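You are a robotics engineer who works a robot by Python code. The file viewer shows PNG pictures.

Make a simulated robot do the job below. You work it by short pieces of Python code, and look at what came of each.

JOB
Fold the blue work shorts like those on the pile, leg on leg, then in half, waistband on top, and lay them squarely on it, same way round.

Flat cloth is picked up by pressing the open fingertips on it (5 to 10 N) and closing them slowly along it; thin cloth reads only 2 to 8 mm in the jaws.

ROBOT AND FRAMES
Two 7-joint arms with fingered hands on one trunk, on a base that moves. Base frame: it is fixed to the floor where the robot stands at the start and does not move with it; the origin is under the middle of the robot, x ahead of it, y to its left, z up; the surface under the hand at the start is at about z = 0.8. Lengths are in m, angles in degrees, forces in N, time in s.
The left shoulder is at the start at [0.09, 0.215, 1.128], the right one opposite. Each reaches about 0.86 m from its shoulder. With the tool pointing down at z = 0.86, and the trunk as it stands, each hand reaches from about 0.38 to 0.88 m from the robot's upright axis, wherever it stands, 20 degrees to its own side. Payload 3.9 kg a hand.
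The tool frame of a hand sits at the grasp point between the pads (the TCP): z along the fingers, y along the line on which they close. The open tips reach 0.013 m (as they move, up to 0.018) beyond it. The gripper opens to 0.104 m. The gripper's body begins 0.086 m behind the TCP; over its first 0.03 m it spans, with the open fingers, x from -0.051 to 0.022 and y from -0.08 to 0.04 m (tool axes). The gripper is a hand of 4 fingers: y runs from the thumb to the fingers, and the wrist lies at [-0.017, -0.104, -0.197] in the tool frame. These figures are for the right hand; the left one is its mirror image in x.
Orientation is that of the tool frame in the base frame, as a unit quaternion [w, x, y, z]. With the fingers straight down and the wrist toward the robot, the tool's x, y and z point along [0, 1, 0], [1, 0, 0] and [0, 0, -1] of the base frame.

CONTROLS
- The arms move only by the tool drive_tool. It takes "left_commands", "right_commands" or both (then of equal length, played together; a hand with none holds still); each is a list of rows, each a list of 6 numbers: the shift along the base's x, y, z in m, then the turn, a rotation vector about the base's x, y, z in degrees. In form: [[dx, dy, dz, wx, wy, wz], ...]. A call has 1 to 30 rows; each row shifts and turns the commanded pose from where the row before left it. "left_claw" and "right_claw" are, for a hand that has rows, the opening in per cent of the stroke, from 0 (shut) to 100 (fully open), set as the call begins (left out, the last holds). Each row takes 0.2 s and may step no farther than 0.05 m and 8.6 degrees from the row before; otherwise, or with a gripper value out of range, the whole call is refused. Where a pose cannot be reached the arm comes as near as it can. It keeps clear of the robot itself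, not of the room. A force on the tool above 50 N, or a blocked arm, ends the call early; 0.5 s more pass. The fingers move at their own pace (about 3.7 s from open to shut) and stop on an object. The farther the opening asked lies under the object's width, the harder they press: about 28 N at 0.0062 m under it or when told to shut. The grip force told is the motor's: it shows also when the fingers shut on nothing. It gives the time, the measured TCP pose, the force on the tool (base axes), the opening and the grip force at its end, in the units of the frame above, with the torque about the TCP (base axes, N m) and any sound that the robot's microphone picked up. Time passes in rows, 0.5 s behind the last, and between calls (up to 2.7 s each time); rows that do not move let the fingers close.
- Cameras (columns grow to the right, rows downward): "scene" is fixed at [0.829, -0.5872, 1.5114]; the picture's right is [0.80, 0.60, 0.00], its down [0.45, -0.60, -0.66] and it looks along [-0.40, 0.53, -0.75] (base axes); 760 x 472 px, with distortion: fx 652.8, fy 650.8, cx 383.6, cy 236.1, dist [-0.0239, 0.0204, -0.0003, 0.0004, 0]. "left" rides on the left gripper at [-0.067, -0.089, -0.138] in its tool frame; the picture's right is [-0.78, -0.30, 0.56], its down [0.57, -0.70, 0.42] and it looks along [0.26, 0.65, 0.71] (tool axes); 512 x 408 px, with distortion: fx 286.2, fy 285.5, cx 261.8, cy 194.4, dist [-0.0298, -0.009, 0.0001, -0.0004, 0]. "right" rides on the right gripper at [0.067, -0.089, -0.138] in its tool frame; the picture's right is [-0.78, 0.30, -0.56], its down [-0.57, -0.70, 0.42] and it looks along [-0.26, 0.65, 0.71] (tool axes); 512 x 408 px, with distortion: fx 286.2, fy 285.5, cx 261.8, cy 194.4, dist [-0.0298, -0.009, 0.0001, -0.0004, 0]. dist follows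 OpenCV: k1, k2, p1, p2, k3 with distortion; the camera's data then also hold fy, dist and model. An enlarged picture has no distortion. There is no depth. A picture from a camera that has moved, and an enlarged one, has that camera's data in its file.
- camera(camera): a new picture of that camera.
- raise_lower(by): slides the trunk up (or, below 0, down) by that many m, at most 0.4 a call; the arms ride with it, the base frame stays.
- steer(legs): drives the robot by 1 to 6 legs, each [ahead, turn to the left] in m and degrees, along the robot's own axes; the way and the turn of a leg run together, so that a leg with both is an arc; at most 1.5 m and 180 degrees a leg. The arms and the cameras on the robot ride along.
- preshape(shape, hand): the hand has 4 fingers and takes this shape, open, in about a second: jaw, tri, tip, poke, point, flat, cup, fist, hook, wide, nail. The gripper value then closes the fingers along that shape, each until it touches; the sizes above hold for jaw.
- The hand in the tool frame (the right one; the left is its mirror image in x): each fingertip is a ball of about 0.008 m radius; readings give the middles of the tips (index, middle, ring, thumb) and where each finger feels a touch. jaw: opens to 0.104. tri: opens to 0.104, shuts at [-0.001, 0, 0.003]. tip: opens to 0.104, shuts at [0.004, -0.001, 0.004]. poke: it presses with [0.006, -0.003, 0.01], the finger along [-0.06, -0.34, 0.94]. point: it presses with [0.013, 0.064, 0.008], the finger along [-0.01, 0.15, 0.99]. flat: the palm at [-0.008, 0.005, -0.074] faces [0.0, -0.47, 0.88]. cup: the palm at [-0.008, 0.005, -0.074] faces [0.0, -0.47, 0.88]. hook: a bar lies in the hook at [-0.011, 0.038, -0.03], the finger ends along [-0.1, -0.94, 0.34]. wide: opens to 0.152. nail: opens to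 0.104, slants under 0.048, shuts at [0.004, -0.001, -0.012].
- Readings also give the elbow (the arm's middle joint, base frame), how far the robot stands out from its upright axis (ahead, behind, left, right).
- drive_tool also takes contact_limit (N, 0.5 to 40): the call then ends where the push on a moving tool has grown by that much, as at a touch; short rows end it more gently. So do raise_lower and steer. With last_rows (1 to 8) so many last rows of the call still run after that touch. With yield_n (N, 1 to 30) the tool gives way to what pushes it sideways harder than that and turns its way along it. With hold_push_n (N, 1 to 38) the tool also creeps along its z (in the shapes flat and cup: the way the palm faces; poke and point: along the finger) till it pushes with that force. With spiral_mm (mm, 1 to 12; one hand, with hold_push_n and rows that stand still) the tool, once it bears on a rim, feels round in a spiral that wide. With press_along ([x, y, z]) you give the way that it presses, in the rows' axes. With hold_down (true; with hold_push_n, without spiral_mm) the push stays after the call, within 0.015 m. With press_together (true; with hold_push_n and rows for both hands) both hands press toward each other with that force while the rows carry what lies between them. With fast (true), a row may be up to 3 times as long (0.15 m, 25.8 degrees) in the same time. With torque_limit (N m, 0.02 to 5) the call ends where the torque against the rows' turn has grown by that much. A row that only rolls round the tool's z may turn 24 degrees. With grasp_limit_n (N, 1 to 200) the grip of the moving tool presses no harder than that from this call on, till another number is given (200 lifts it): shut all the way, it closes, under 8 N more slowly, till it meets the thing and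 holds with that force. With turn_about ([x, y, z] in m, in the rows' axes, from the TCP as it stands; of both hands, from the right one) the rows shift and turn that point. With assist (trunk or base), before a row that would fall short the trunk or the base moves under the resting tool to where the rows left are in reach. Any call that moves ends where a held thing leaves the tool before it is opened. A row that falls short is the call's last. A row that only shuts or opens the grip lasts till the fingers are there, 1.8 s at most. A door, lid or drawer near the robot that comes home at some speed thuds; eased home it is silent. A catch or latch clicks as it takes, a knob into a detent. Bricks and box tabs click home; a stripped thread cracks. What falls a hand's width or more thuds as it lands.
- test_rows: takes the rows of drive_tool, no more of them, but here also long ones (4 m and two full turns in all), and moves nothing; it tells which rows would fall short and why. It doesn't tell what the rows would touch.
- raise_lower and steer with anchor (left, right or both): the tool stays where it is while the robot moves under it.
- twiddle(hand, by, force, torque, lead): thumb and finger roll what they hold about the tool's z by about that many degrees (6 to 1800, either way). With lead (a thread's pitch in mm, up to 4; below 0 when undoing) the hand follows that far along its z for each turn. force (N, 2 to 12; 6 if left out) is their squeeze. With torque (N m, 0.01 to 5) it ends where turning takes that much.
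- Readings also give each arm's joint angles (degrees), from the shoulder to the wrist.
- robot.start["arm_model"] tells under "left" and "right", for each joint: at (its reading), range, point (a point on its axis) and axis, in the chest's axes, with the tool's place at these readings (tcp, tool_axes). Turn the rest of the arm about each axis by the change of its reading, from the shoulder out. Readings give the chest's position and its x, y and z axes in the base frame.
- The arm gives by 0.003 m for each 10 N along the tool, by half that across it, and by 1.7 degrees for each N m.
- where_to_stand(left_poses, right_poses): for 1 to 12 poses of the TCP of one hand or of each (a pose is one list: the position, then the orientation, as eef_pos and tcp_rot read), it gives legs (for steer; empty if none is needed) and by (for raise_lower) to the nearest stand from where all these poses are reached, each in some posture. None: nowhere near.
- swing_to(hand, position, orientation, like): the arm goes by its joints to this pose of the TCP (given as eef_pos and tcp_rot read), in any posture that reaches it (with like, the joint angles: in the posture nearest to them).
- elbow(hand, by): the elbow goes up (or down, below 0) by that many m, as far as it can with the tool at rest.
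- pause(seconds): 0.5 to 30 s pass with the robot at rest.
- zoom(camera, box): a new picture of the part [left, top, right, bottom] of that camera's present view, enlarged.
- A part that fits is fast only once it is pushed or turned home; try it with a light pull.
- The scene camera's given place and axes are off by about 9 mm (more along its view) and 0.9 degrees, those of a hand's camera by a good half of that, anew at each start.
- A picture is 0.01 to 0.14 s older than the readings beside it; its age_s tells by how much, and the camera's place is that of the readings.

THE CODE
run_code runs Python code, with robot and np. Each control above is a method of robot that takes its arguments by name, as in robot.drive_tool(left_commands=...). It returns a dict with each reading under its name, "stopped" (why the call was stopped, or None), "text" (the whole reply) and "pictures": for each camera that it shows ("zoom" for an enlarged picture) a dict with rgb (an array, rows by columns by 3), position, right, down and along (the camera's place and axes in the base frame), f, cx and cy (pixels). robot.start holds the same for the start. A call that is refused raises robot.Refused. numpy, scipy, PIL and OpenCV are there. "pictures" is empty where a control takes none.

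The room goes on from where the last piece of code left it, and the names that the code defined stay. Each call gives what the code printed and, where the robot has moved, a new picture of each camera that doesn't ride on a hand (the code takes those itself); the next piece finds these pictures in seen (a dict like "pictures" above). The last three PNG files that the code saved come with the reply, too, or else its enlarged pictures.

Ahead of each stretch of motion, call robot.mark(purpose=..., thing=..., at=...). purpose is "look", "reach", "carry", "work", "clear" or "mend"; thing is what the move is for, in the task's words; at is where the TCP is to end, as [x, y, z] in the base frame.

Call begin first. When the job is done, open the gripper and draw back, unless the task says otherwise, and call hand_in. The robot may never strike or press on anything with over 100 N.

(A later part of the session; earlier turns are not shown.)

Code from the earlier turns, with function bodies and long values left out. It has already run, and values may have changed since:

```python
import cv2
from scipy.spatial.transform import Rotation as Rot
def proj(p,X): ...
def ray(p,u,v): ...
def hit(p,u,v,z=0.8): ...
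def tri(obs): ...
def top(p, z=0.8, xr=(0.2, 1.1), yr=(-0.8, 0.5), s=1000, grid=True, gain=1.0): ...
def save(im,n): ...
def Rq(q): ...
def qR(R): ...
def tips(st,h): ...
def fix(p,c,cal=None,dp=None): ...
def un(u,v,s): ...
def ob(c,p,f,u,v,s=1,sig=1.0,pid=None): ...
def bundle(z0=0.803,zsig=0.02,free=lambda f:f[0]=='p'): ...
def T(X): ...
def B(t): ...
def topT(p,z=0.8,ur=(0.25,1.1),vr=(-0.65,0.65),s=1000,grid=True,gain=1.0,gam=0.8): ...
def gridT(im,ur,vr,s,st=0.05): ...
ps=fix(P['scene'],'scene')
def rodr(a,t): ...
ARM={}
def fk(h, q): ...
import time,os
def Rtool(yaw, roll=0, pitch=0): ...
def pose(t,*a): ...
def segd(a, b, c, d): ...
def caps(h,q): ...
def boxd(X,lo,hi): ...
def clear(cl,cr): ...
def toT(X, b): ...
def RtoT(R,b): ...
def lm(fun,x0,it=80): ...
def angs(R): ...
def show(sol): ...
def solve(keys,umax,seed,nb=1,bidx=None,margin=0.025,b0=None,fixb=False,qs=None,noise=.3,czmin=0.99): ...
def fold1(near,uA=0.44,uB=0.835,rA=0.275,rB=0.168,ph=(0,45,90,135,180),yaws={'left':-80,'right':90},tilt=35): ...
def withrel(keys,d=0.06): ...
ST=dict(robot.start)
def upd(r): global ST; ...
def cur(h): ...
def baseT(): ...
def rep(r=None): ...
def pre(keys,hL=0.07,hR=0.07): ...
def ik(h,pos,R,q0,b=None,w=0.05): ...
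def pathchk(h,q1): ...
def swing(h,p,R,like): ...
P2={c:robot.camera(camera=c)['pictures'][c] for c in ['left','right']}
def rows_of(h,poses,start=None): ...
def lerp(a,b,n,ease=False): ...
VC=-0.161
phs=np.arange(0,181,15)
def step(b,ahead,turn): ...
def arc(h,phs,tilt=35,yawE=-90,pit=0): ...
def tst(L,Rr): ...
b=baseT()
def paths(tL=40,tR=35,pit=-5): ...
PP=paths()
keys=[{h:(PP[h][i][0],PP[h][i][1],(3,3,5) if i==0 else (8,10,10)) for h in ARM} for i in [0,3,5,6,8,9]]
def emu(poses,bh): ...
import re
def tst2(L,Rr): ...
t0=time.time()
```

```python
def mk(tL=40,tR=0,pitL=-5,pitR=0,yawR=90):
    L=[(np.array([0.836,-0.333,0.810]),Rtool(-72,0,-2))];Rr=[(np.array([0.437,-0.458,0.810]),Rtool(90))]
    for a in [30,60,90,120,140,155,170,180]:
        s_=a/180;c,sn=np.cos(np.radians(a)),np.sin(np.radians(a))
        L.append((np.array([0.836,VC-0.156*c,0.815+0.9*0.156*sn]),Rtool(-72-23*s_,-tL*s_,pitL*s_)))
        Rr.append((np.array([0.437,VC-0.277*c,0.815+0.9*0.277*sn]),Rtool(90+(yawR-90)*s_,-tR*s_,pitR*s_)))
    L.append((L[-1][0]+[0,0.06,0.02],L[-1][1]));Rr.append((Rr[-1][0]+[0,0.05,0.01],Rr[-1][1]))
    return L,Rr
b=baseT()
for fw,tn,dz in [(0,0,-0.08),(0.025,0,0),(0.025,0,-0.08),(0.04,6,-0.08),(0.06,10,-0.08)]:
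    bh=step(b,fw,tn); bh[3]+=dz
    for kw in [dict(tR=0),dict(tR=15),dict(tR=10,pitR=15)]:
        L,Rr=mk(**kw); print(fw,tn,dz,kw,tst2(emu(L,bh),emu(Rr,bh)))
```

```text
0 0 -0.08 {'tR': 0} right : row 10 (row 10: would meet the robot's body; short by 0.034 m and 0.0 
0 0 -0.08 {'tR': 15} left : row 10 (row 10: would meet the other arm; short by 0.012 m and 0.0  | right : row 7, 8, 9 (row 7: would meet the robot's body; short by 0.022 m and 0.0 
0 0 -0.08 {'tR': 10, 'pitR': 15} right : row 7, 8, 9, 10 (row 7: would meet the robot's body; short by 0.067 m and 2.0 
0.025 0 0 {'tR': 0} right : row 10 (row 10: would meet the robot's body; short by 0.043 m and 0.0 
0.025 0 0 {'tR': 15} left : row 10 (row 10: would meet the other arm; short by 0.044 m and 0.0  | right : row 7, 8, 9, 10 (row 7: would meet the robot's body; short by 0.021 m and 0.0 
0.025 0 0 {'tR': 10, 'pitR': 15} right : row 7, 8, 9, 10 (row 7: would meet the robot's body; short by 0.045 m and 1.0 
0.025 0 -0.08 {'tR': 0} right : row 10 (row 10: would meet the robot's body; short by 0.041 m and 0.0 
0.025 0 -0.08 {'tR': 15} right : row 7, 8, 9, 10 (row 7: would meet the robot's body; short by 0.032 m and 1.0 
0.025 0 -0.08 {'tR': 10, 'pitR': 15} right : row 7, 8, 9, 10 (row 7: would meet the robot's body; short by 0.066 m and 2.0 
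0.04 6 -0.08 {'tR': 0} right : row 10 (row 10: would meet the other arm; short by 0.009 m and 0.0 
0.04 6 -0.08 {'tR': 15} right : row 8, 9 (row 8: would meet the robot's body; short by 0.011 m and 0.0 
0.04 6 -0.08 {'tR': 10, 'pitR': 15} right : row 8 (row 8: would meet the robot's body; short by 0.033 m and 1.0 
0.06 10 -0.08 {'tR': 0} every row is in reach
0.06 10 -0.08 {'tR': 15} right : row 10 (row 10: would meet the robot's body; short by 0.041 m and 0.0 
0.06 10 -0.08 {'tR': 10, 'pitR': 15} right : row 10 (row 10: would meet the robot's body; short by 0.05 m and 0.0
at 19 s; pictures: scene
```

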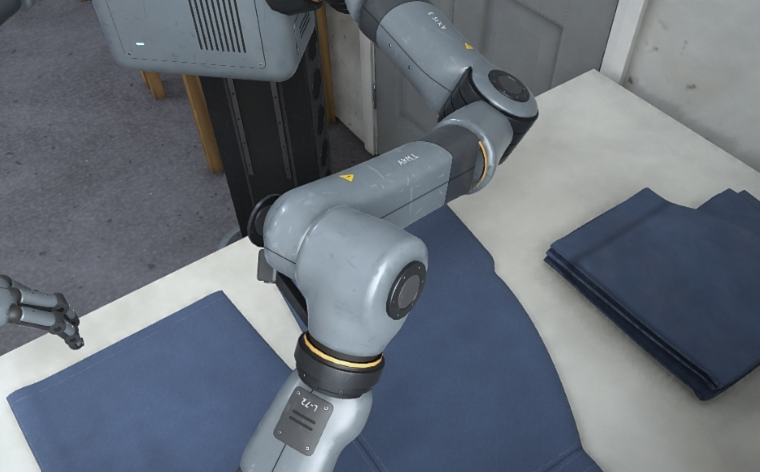

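```python
for fw,tn,dz in [(0.06,10,0),(0.075,12,0),(0.075,12,-0.06),(0.09,16,-0.06),(0.09,16,0)]:
    bh=step(b,fw,tn); bh[3]+=dz
    for kw in [dict(tR=0),dict(tR=20),dict(tR=20,pitR=-12),dict(tR=20,yawR=105)]:
        L,Rr=mk(**kw); print(fw,tn,dz,kw,tst2(emu(L,bh),emu(Rr,bh)))
```

```text
0.06 10 0 {'tR': 0} every row is in reach
0.06 10 0 {'tR': 20} right : row 8, 9, 10 (row 8: would meet the other arm; short by 0.011 m and 0.0 
0.06 10 0 {'tR': 20, 'pitR': -12} left : row 9 (row 9: would meet the other arm; short by 0.014 m and 1.0  | right : row 8 (row 8: would meet the other arm; short by 0.049 m and 1.0 
0.06 10 0 {'tR': 20, 'yawR': 105} left : row 10 (row 10: would meet the other arm; short by 0.043 m and 0.0  | right : row 8, 9 (row 8: would meet the robot's body; short by 0.033 m and 1.0 
0.075 12 0 {'tR': 0} every row is in reach
0.075 12 0 {'tR': 20} right : row 9 (row 9: would meet the other arm; short by 0.023 m and 1.0 
0.075 12 0 {'tR': 20, 'pitR': -12} left : row 9, 10 (row 9: would meet the other arm; short by 0.023 m and 2.0  | right : row 8, 9 (row 8: would meet the other arm; short by 0.062 m and 2.0 
0.075 12 0 {'tR': 20, 'yawR': 105} right : row 8, 9, 10 (row 8: would meet the robot's body; short by 0.022 m and 1.0 
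0.075 12 -0.06 {'tR': 0} every row is in reach
0.075 12 -0.06 {'tR': 20} right : row 9, 10 (row 9: would meet the robot's body; short by 0.042 m and 1.0 
0.075 12 -0.06 {'tR': 20, 'pitR': -12} left : row 9 (row 9: would meet the other arm; short by 0.014 m and 1.0  | right : row 8 (row 8: would meet the other arm; short by 0.043 m and 1.0 
0.075 12 -0.06 {'tR': 20, 'yawR': 105} left : row 10 (row 10: would meet the other arm; short by 0.044 m and 0.0  | right : row 8 (row 8: would meet the robot's body; short by 0.033 m and 1.0 
0.09 16 -0.06 {'tR': 0} every row is in reach
0.09 16 -0.06 {'tR': 20} right : row 9, 10 (row 9: would meet the robot's body; short by 0.011 m and 0.0 
0.09 16 -0.06 {'tR': 20, 'pitR': -12} left : row 9, 10 (row 9: would meet the other arm; short by 0.012 m and 1.0  | right : row 8, 9 (row 8: would meet the other arm; short by 0.049 m and 1.0 
0.09 16 -0.06 {'tR': 20, 'yawR': 105} right : row 8, 9 (row 8: would meet the robot's body; short by 0.008 m and 0.0 
0.09 16 0 {'tR': 0} every row is in reach
0.09 16 0 {'tR': 20} left : row 10 (row 10: would meet the other arm; short by 0.044 m and 0.0  | right : row 9 (row 9: would meet the other arm; short by 0.012 m and 0.0 
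0.09 16 0 {'tR': 20, 'pitR': -12} left : row 10 (row 10: would meet the other arm; short by 0.054 m and 0.0  | right : row 8, 9 (row 8: would meet the other arm; short by 0.055 m and 2.0 
0.09 16 0 {'tR': 20, 'yawR': 105} right : row 10 (row 10: would meet the robot's body; short by 0.05 m and 0.0
at 19 s; pictures: scene
```

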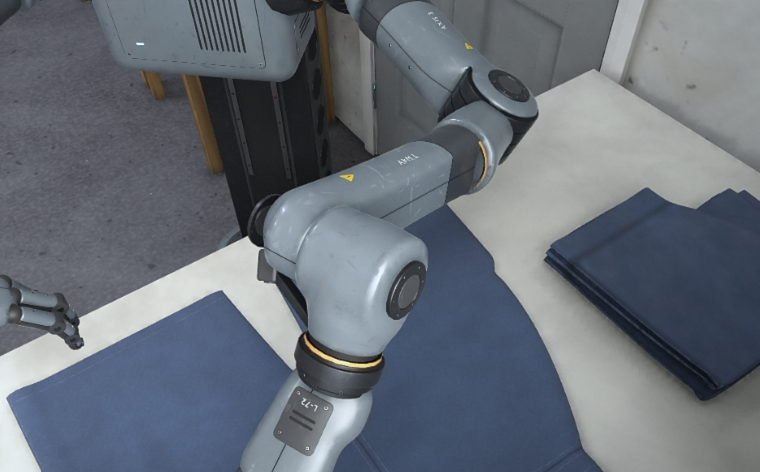

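```python
robot.mark(purpose='reach',thing='blue work shorts (stand for the leg-on-leg fold)',at=list(map(float,ST['left_eef_pos'])))
r=robot.steer(legs=[[0.075,12]],anchor='both'); rep(r); print([l for l in r['text'].split('\n') if 'cut' in l or 'bump' in l])
def go(L=None,Rr=None,**kw):
    if L is not None: kw['left_commands']=rows_of('left',L)
    if Rr is not None: kw['right_commands']=rows_of('right',Rr)
    r=robot.drive_tool(**kw); rep(r)
    extra=[l for l in r['text'].split('\n') if not any(l.startswith(k) for k in ['time','left_eef','left_tcp','left_ft','left_mom','left_wid','left_gra','left_shape','left_joint','left_elb','right_eef','right_tcp','right_ft','right_mom','right_wid','right_gra','right_shape','right_joint','right_elb','trunk tr','robot x','stands out','chest'])]
    print('\n'.join(extra)); return r
gL=(np.array([0.838,-0.333,0.845]),Rtool(-74)); gR=(np.array([0.437,-0.459,0.845]),Rtool(90))
L,Rr=mk(tR=5); print(tst2([gL]+L,[gR]+Rr))
```

```text
t 21.8 stopped: None
left [ 0.7591 -0.2611  0.9492] [-65.    0.    0.3] F [-0.1  0.1 -0.1] w 0.1037 g 0.1 [54.8, 48.7, -35.8, 95.4, 64.3, -74.1, 13.0]
right [ 0.4394 -0.4405  0.9198] [89.9  0.1 -0.2] F [-0.1  0.1 -0.1] w 0.1039 g 0.0 [49.0, 59.2, -31.0, 103.4, 114.5, -98.5, -68.2]
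base [ 0.1061 -0.0291] -32.1 1.102 clear 0.244
[]
every row is in reach
at 22 s; pictures: scene
```

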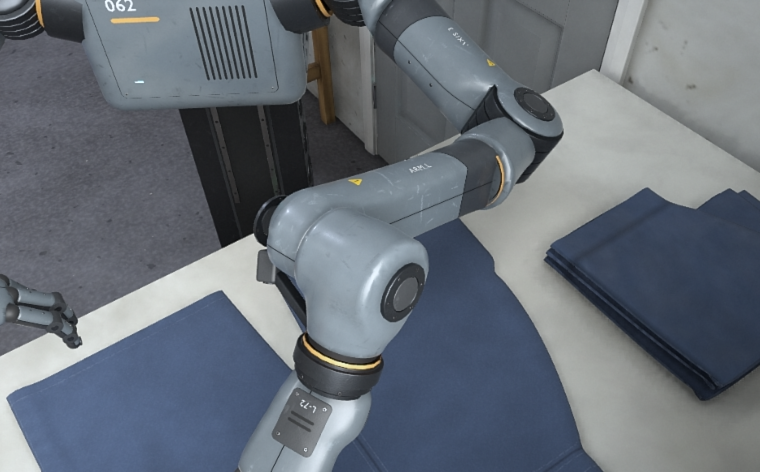

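```python
robot.mark(purpose='reach',thing='blue work shorts, hem and waist corners of the right side',at=list(map(float,B(gR[0]))))
r=go(lerp(cur('left'),gL,10,True),lerp(cur('right'),gR,10,True),left_claw=38,right_claw=38)
def tipsT(h): return T(tips(ST,h))
def look(z=0.806,half=0.1,s=3500,names=('left','right'),raw=True):
    PP={c:robot.camera(camera=c)['pictures'][c] for c in names}; ims=[]
    for c in names:
        p,_=cur(c); ur=(p[0]-half,p[0]+half); vr=(p[1]-half,p[1]+half)
        im=topT(fix(PP[c],c),z=z,ur=ur,vr=vr,s=s)
        for t in tipsT(c): cv2.circle(im,(int((vr[1]-t[1])*s),int((ur[1]-t[0])*s)),int(0.008*s),(255,0,0),1)
        ims.append(im)
    save(np.hstack(ims),'tops.png')
    if raw: save(np.hstack([cv2.resize(np.clip((PP[c]['rgb']/255.)**0.7*255,0,255).astype(np.uint8),None,fx=1.5,fy=1.5,interpolation=cv2.INTER_CUBIC) for c in names]),'raw.png')
    return PP
P3=look()
for h in ARM: print(h,tipsT(h))
```

```text
t 24.3 stopped: None
left [ 0.8378 -0.3336  0.8456] [-73.8   0.2   0.1] F [-0.2 -0.1  0.1] w 0.0385 g 0.0 [68.1, 26.8, -42.5, 46.1, 71.3, -60.3, -20.2]
right [ 0.4365 -0.4586  0.845 ] [89.8 -0.1 -0.1] F [-0.2 -0.2  0. ] w 0.04 g 0.0 [43.3, 57.2, -34.4, 99.8, 108.1, -95.1, -76.1]
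base [ 0.1061 -0.0291] -32.2 1.102 clear 0.198
left_fingertips: [[-0.0088, 0.0271, 0.0039], [0.0104, 0.0264, 0.0044], [0.0321, 0.0277, 0.0009], [0.0004, -0.0292, 0.0028]]
right_fingertips: [[0.0093, 0.027, 0.0039], [-0.0115, 0.0266, 0.0036], [-0.0318, 0.0279, 0.0013], [0.0003, -0.0286, 0.0027]]
left joints allow a turn about the tool's z of: [10.0, -90.0]
right joints allow a turn about the tool's z of: [220.0, -120.0]
left [[ 0.8369 -0.3621  0.8416]
 [ 0.8552 -0.356   0.8411]
 [ 0.8764 -0.3512  0.8446]
 [ 0.83   -0.3054  0.8429]]
right [[ 0.4273 -0.4316  0.841 ]
 [ 0.4481 -0.4321  0.8414]
 [ 0.4684 -0.4309  0.8437]
 [ 0.4361 -0.4872  0.8423]]
at 24 s; pictures: scene, tops.png, raw.png
```

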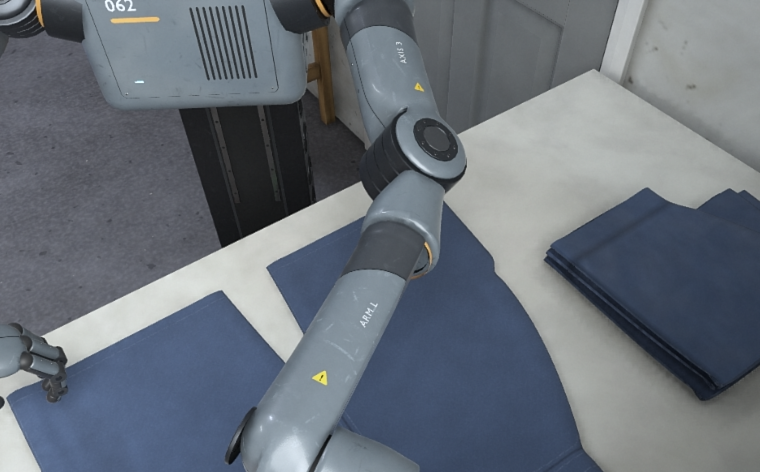

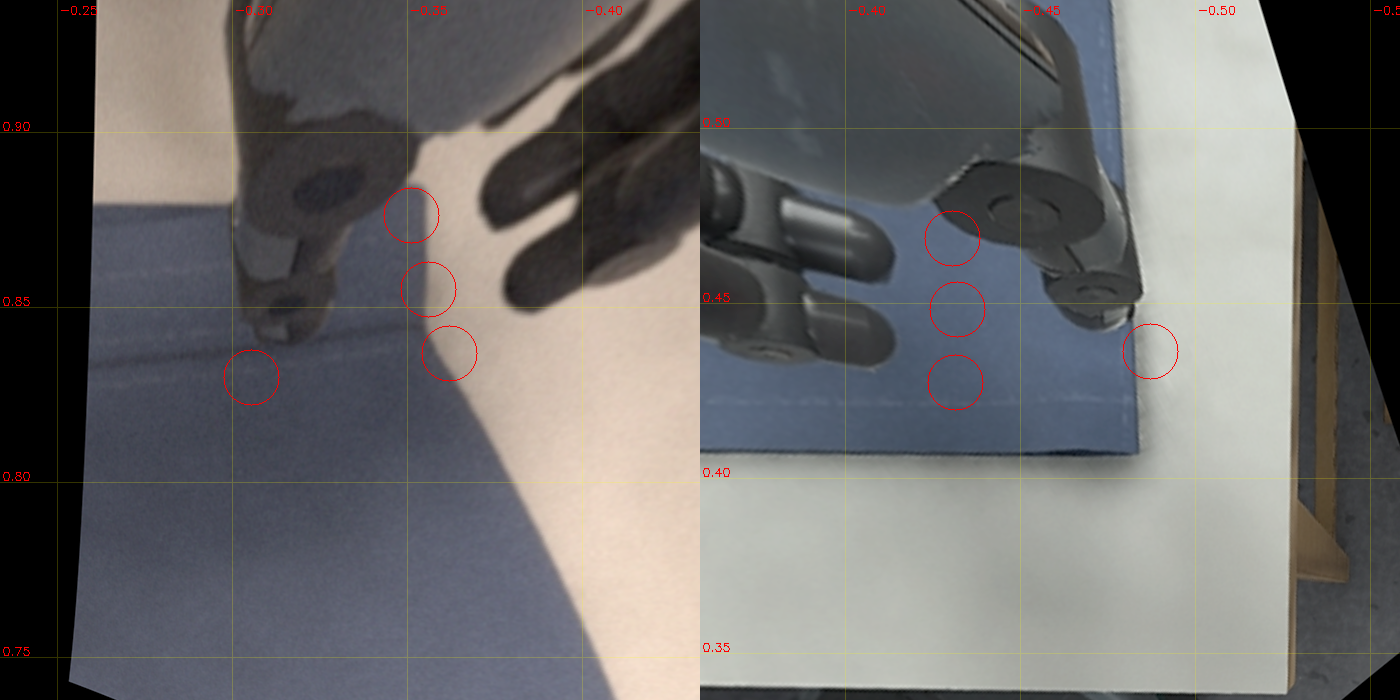

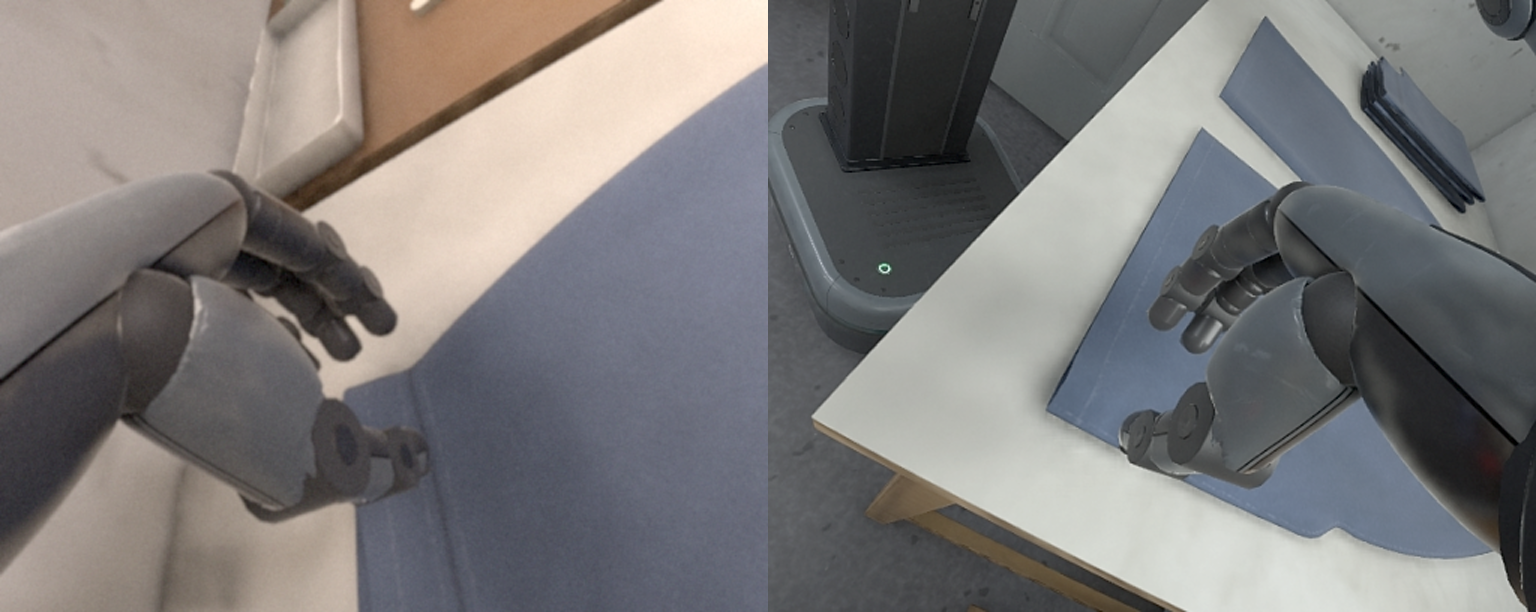

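```python
robot.mark(purpose='reach',thing='blue work shorts, hem and waist corners of the right side',at=list(map(float,B([0.437,-0.459,0.812]))))
r=go(lerp(cur('left'),(np.array([0.838,-0.334,0.826]),Rtool(-75)),2),lerp(cur('right'),(np.array([0.437,-0.4585,0.826]),Rtool(90)),2))
Z0=[[0.]*6]
def press(hs,n,f,**kw):
    for h in hs: kw.setdefault(h+'_commands',Z0*n)
    return go(hold_push_n=f,**kw)
r=press(['left','right'],7,7)
P4=look()
```

```text
t 25.8 stopped: None
left [ 0.8388 -0.3332  0.8252] [-75.3  -0.2  -0.1] F [-0.1 -0.   0.2] w 0.0385 g 0.1 [67.8, 25.0, -42.1, 42.3, 72.7, -58.6, -24.8]
right [ 0.4384 -0.4582  0.8262] [90.1 -0.1  0.1] F [-0.1 -0.   0. ] w 0.04 g 0.0 [42.5, 55.9, -35.6, 98.5, 106.4, -94.3, -77.7]
base [ 0.1061 -0.0291] -32.2 1.102 clear 0.193
left_fingertips: [[-0.0088, 0.0271, 0.0039], [0.0104, 0.0264, 0.0044], [0.0321, 0.0277, 0.0009], [0.0004, -0.0292, 0.0028]]
right_fingertips: [[0.0093, 0.027, 0.0039], [-0.0115, 0.0266, 0.0036], [-0.0318, 0.0279, 0.0013], [0.0003, -0.0286, 0.0027]]
left joints allow a turn about the tool's z of: [0.0, -90.0]
right joints allow a turn about the tool's z of: [170.0, -120.0]
t 27.7 stopped: None
left [ 0.8386 -0.3327  0.8107] [-75.4  -0.2  -0.3] F [ 0.3 -0.1  5.5] w 0.0389 g 0.1 [67.7, 23.4, -42.1, 39.1, 72.9, -57.0, -26.9]
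right [ 0.4377 -0.4578  0.8124] [90.1  0.2 -0.1] F [-0.4 -0.3  7.2] w 0.04 g 0.2 [41.6, 55.1, -36.3, 97.6, 105.3, -93.4, -79.0]
base [ 0.1061 -0.0291] -32.2 1.1023 clear 0.19
left_mean force: [0.06, -0.14, 1.56]
left_fingertips: [[-0.0088, 0.0271, 0.0039], [0.0104, 0.0264, 0.0044], [0.0321, 0.0277, 0.0009], [0.0004, -0.0292, 0.0028]]
right_mean force: [-0.28, 0.04, 2.28]
right_fingertips: [[0.0093, 0.027, 0.0039], [-0.0109, 0.0266, 0.0032], [-0.0318, 0.0279, 0.0013], [0.0003, -0.0286, 0.0027]]
left joints allow a turn about the tool's z of: [0.0, -90.0]
right joints allow a turn about the tool's z of: [170.0, -120.0]
at 28 s; pictures: scene, tops.png, raw.png
```

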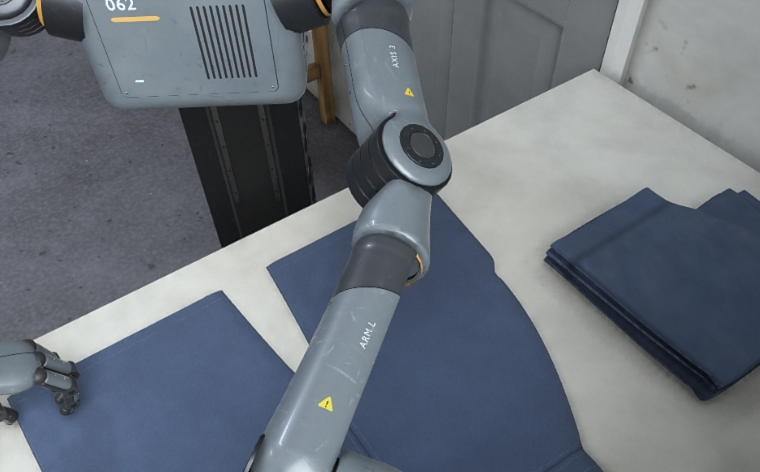

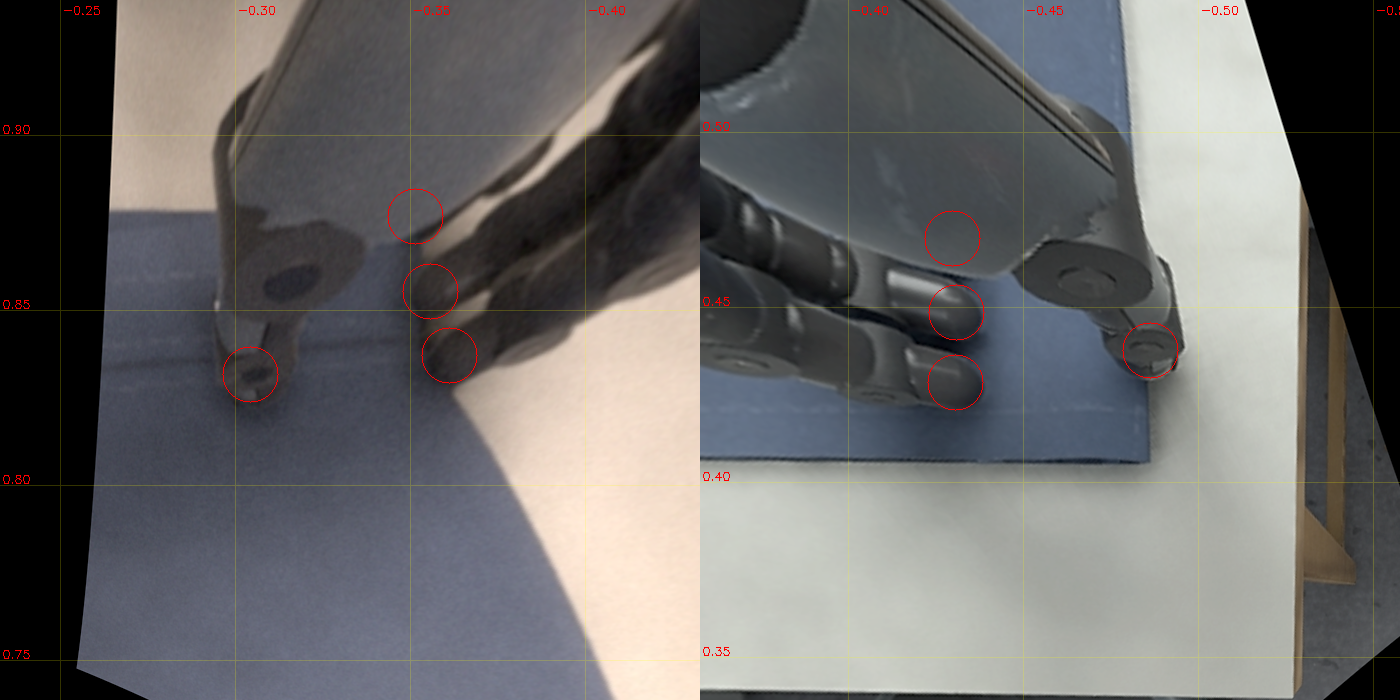

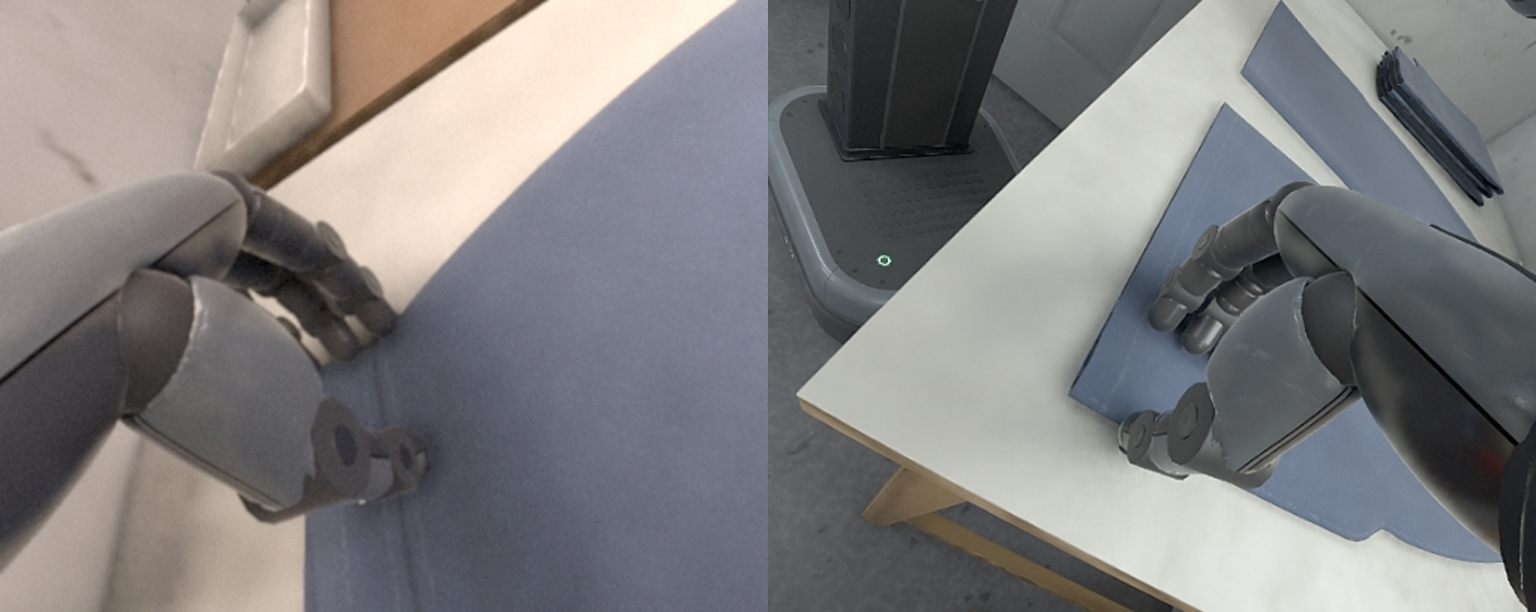

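```python
robot.mark(purpose='work',thing='blue work shorts: pinch up the right side edge',at=list(map(float,B([0.437,-0.442,0.812]))))
def shift_rows(d,n,nz=0): return [[float(a) for a in np.r_[B(np.asarray(d)/n),0,0,0]]]*n+Z0*nz
r=go(left_commands=shift_rows([-0.004,0.0155,0],7,3),right_commands=shift_rows([0,0.016,0],7,3),left_claw=0,right_claw=0,hold_push_n=7)
P5=look()
```

```text
t 30.3 stopped: None
left [ 0.834  -0.3181  0.8103] [-75.4  -0.4  -0.1] F [-1.2 -1.4  6. ] w 0.0 g 28.2 [63.2, 27.8, -41.4, 48.7, 71.4, -58.0, -23.3]
right [ 0.4377 -0.4423  0.8131] [90.1 -0.2 -0.1] F [ 0.2 -0.3  7.3] w 0.0 g 28.4 [41.1, 54.9, -36.6, 100.5, 104.6, -92.2, -76.6]
base [ 0.106 -0.029] -32.2 1.1022 clear 0.197
left_mean force: [-1.39, -1.16, 6.71]
left_fingertips: [[-0.0068, 0.0043, 0.0043], [0.0109, 0.0041, 0.0043], [0.0286, 0.0009, 0.0016], [0.001, -0.0132, 0.0027]]
right_mean force: [-0.1, -0.42, 7.18]
right_fingertips: [[0.0068, 0.0, 0.0036], [-0.011, 0.003, 0.0038], [-0.0291, 0.0008, 0.0003], [-0.0028, -0.0076, 0.0019]]
left joints allow a turn about the tool's z of: [10.0, -100.0]
right joints allow a turn about the tool's z of: [170.0, -120.0]
at 30 s; pictures: scene, tops.png, raw.png
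```

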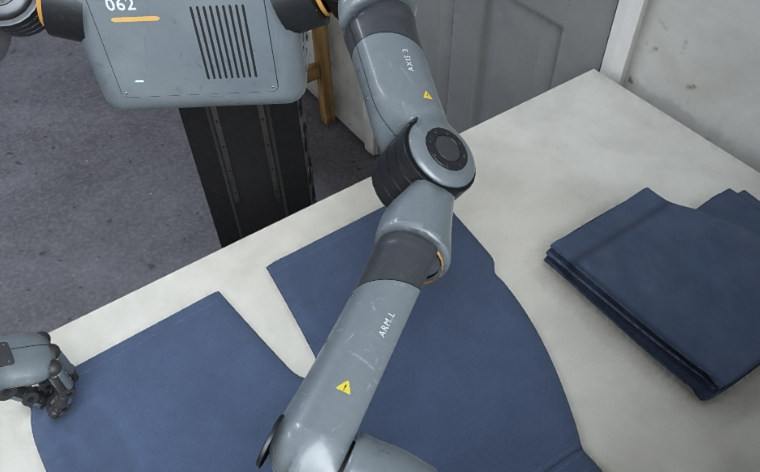

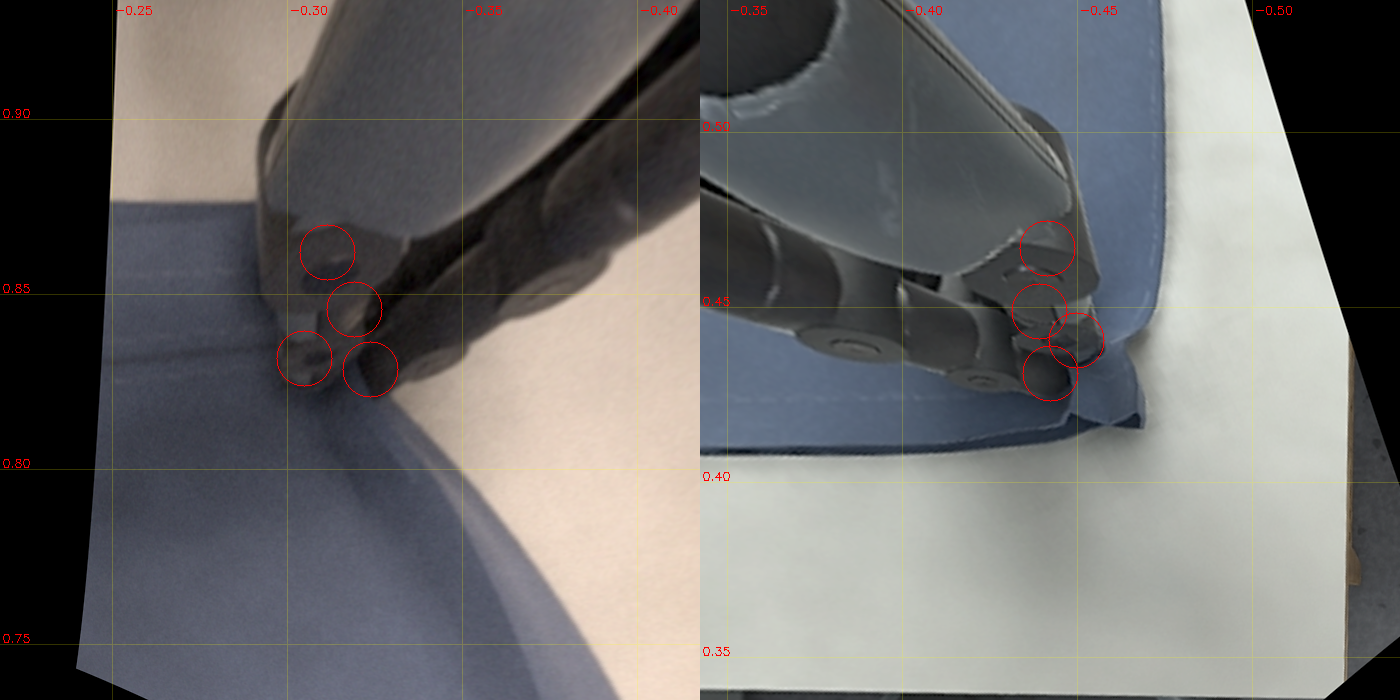

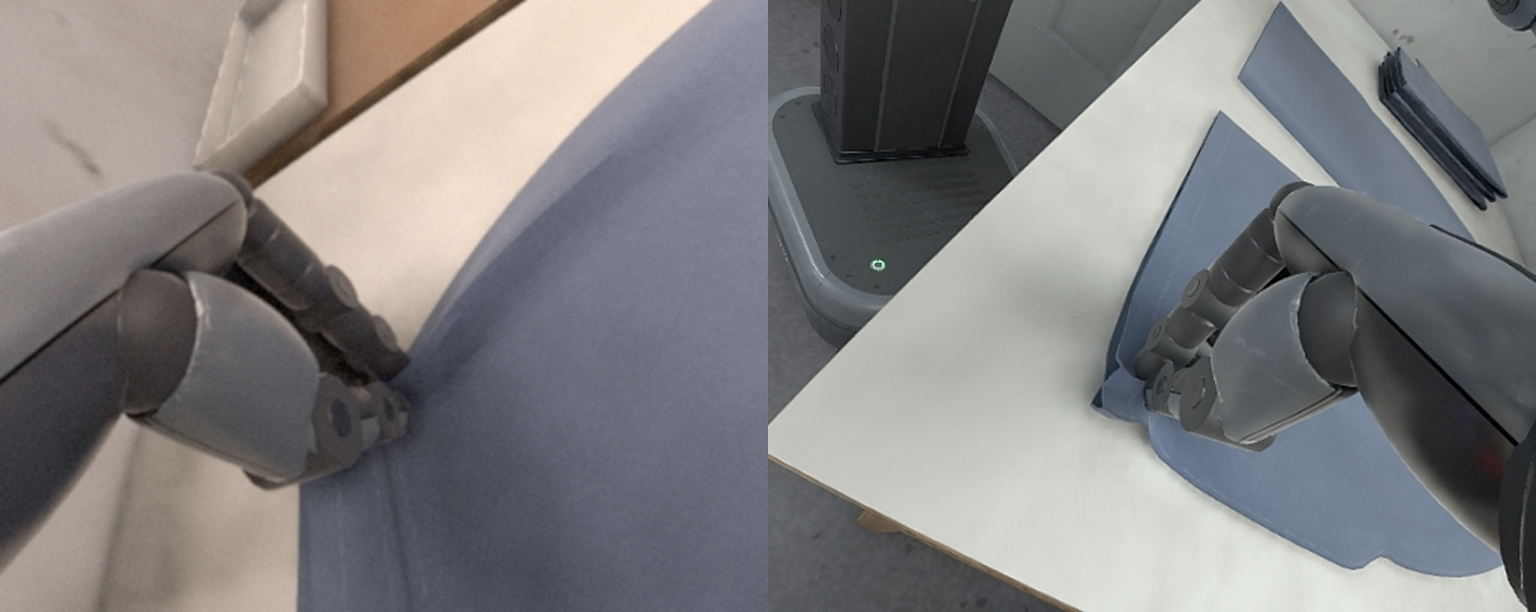

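```python
def farc(h,a,tL=35,tR=4,rL=0.157,rR=0.281,k=0.9):
    s_=a/180;c,sn=np.cos(np.radians(a)),np.sin(np.radians(a))
    if h=='left': return (np.array([0.834,VC-rL*c,0.812+0.008*s_+k*rL*sn]),Rtool(-75.4-20*s_,-tL*s_,-4*s_))
    return (np.array([0.4377+0.004*sn,VC-rR*c,0.814+0.006*s_+k*rR*sn]),Rtool(90,-tR*s_-12*sn,0))
robot.mark(purpose='work',thing='blue work shorts: fold the right leg onto the left',at=list(map(float,B([0.437,0.115,0.82]))))
A=[2,5,10,16,23,30,36]
r=go([farc('left',a) for a in A],[farc('right',a) for a in A])
P6=look(half=0.15,s=2400)
```

```text
t 32.5 stopped: None
left [ 0.8351 -0.2879  0.8913] [-79.1  -6.5  -0.9] F [-1.1 -0.3 -0.5] w 0.0 g 27.8 [58.9, 38.2, -33.5, 65.9, 75.6, -64.0, -23.2]
right [ 0.4398 -0.3893  0.9601] [90.1 -7.7  0.7] F [ 0.3  0.1 -0.5] w 0.0 g 27.7 [54.3, 56.6, -31.3, 113.0, 111.3, -100.2, -54.3]
base [ 0.1061 -0.0291] -32.2 1.1021 clear 0.221
left_fingertips: [[-0.0068, 0.0043, 0.0043], [0.0108, 0.0039, 0.0042], [0.0286, 0.0009, 0.0016], [0.001, -0.0132, 0.0027]]
right_fingertips: [[0.0059, -0.0011, 0.0018], [-0.0108, 0.0055, 0.004], [-0.0291, 0.0008, 0.0003], [-0.0026, -0.0052, 0.0012]]
left joints allow a turn about the tool's z of: [20.0, -130.0]
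right joints allow a turn about the tool's z of: [200.0, -130.0]
at 33 s; pictures: scene, tops.png, raw.png
```

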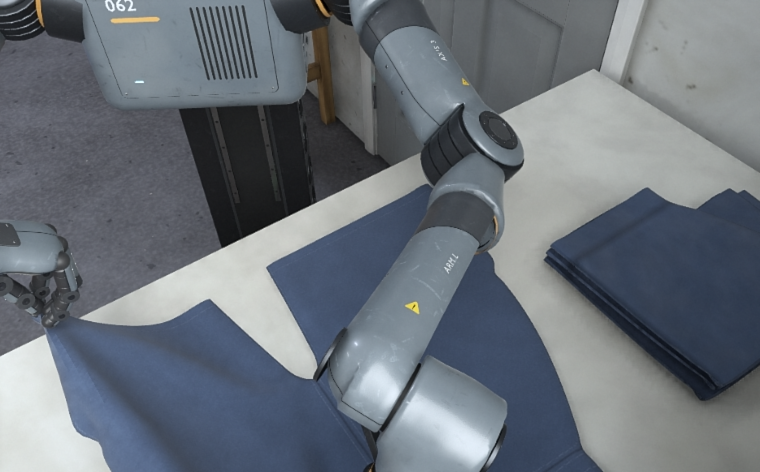

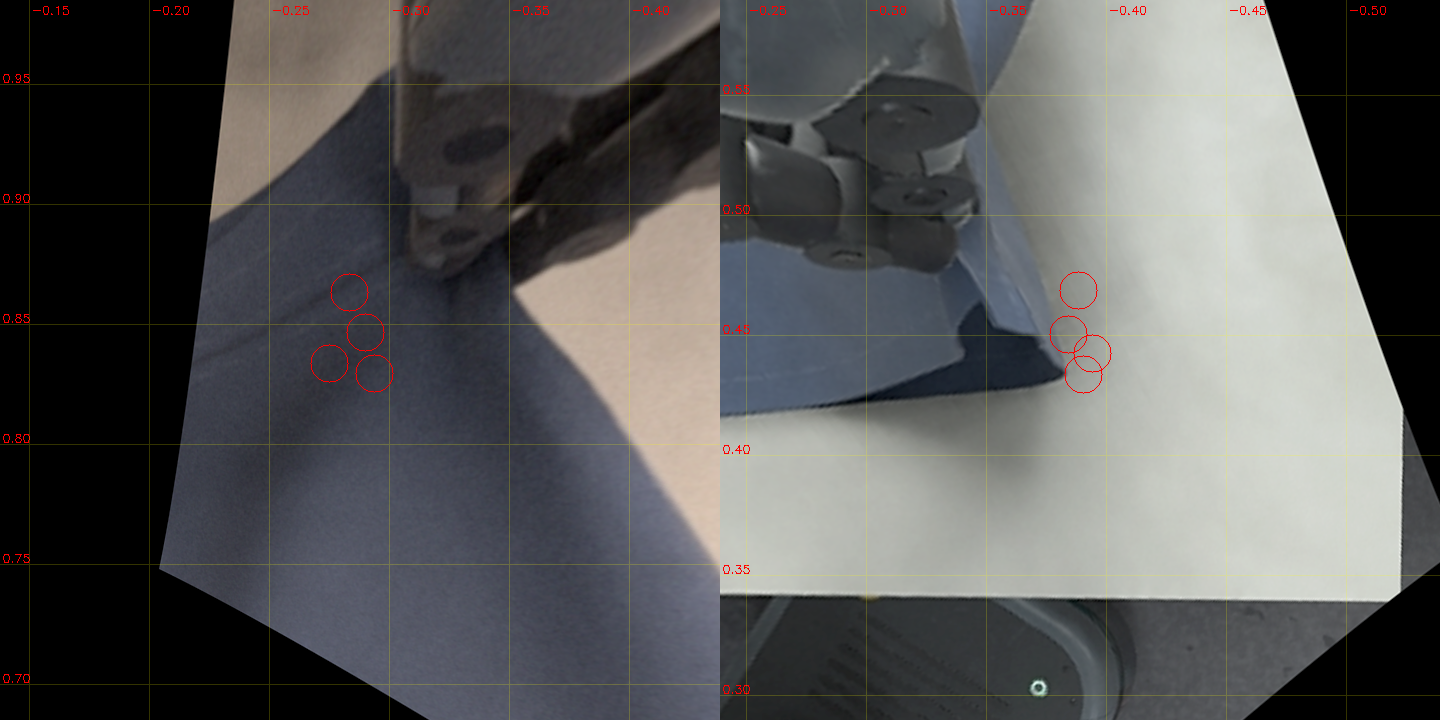

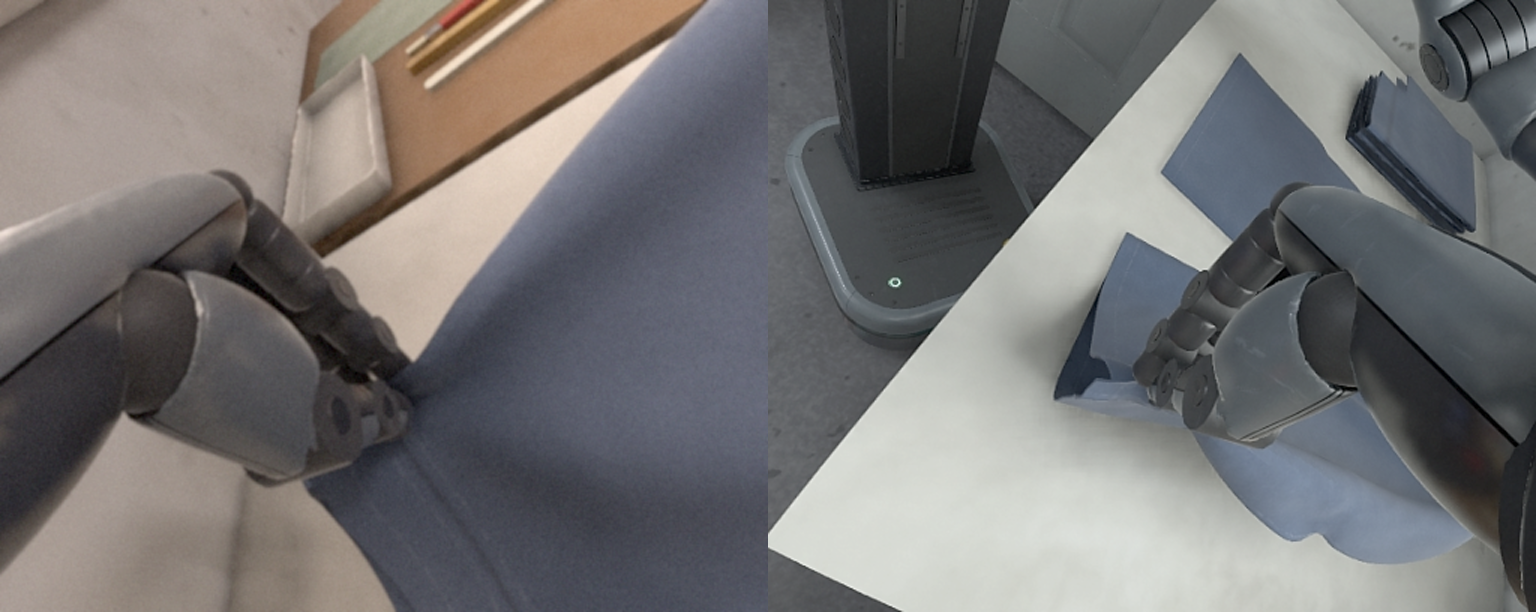

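```python
A=list(np.linspace(36,125,12)[1:])
r=go([farc('left',a,k=0.93) for a in A],[farc('right',a,k=0.93) for a in A])
def raws(names=('left','right'),sc=1.5):
    PP={c:robot.camera(camera=c)['pictures'][c] for c in names}
    save(np.hstack([cv2.resize(np.clip((PP[c]['rgb']/255.)**0.7*255,0,255).astype(np.uint8),None,fx=sc,fy=sc,interpolation=cv2.INTER_CUBIC) for c in names]),'raw.png'); return PP
P7=raws()
def scene2(sc=2):
    p=robot.camera(camera='scene')['pictures']['scene']
    save(cv2.resize(np.clip((p['rgb']/255.)**0.7*255,0,255).astype(np.uint8),None,fx=sc,fy=sc,interpolation=cv2.INTER_CUBIC),'scene2.png'); return p
p=scene2()
```

```text
t 35.8 stopped: None
left [ 0.8348 -0.0703  0.9378] [-89.5 -24.4  -2.8] F [-1.1  0.2 -0.6] w 0.0 g 28.3 [28.7, 59.8, -1.6, 83.7, 106.7, -71.8, -52.8]
right [0.4413 0.0013 1.0322] [ 89.9 -12.6  -0.3] F [ 0.6 -0.1 -0.7] w 0.0 g 28.0 [93.3, 14.5, -53.3, 111.8, 101.4, -82.6, -4.9]
base [ 0.1061 -0.0291] -32.2 1.102 clear 0.062
left_fingertips: [[-0.0068, 0.0041, 0.0049], [0.0116, 0.0055, 0.0057], [0.0286, 0.0009, 0.0016], [0.0011, -0.0117, 0.003]]
right_fingertips: [[0.0059, -0.0011, 0.0018], [-0.0108, 0.0055, 0.004], [-0.0291, 0.0008, 0.0003], [-0.0026, -0.0052, 0.0012]]
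left joints allow a turn about the tool's z of: [120.0, -210.0]
right joints allow a turn about the tool's z of: [40.0, -70.0]
at 37 s; pictures: scene, raw.png, scene2.png
```

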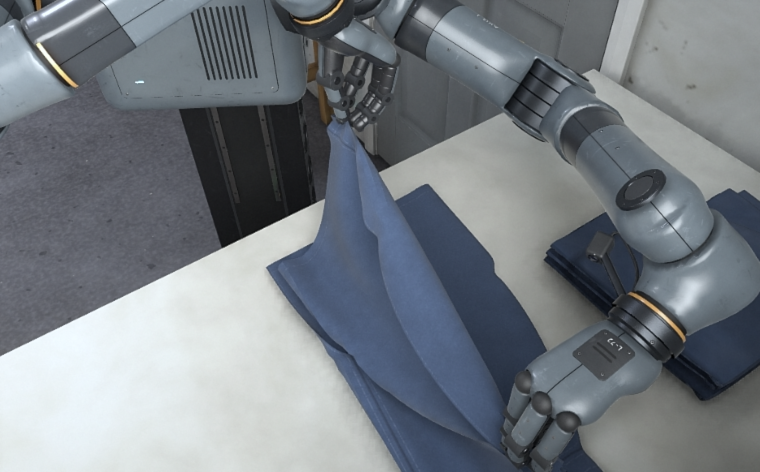

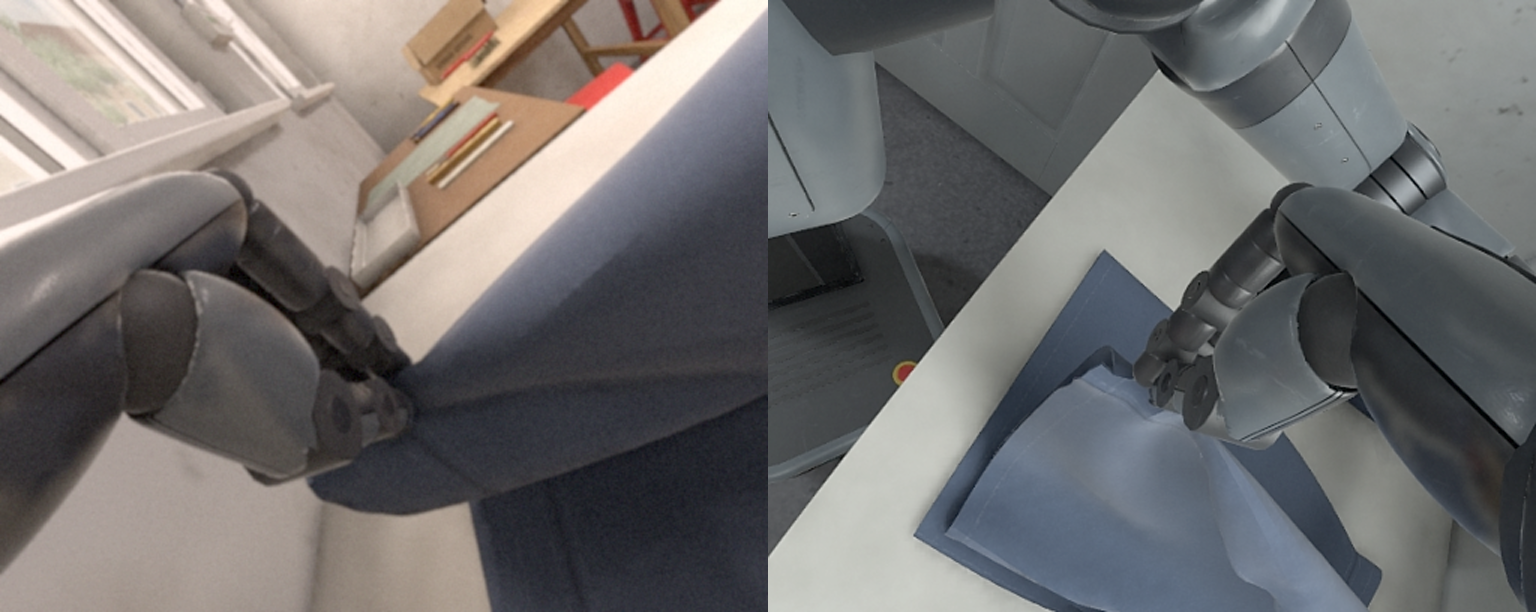

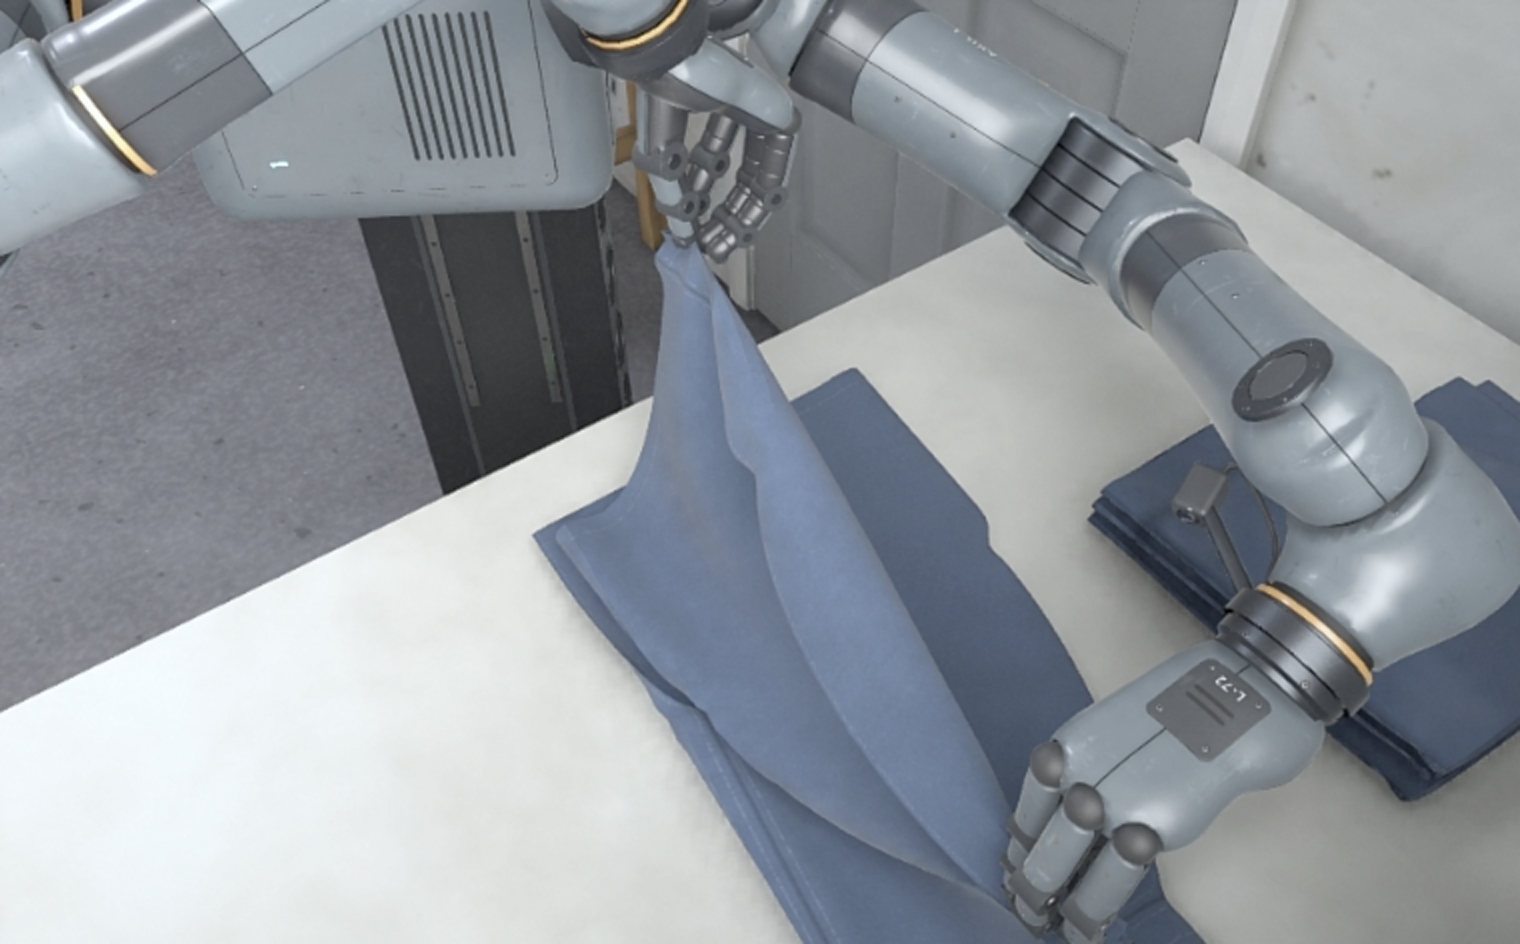

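```python
pr=fix(P7['right'],'right')
print('inner corners',T(hit(pr,*un(915-768,535,1.5),0.803)),T(hit(pr,*un(947-768,530,1.5),0.808)), 'outer',T(hit(pr,*un(1105-768,250,1.5),0.806)))
print('scene',T(hit(ps,*un(534,536,2),0.803)),T(hit(ps,*un(556,528,2),0.808)))
A=[133,141,149,156,163,169,174,177]
L=[farc('left',a,k=0.95,tL=31,rL=0.157) for a in A];Rr=[farc('right',a,k=0.95,tR=6,rR=0.279) for a in A]
Rr=[(p+[-0.003*(i+1)/8,0,0],R) for i,(p,R) in enumerate(Rr)]
print(tst2(L+[(L[-1][0]+[0,0.06,0.0],L[-1][1])],Rr+[(Rr[-1][0]+[0,0.06,0.0],Rtool(90,5))]))
print(T(ST['left_elbow']),T(ST['right_elbow']),L[-1][0],Rr[-1][0])
```

```text
inner corners [ 0.4176 -0.1265  0.803 ] [ 0.4348 -0.1143  0.808 ] outer [0.4203 0.1571 0.806 ]
scene [ 0.4128 -0.1283  0.803 ] [ 0.4194 -0.1137  0.808 ]
every row is in reach
[0.5314 0.2506 0.997 ] [ 0.3384 -0.3736  1.1449] [ 0.834  -0.0042  0.8277] [0.4349 0.1176 0.8338]
at 37 s; pictures: scene
```

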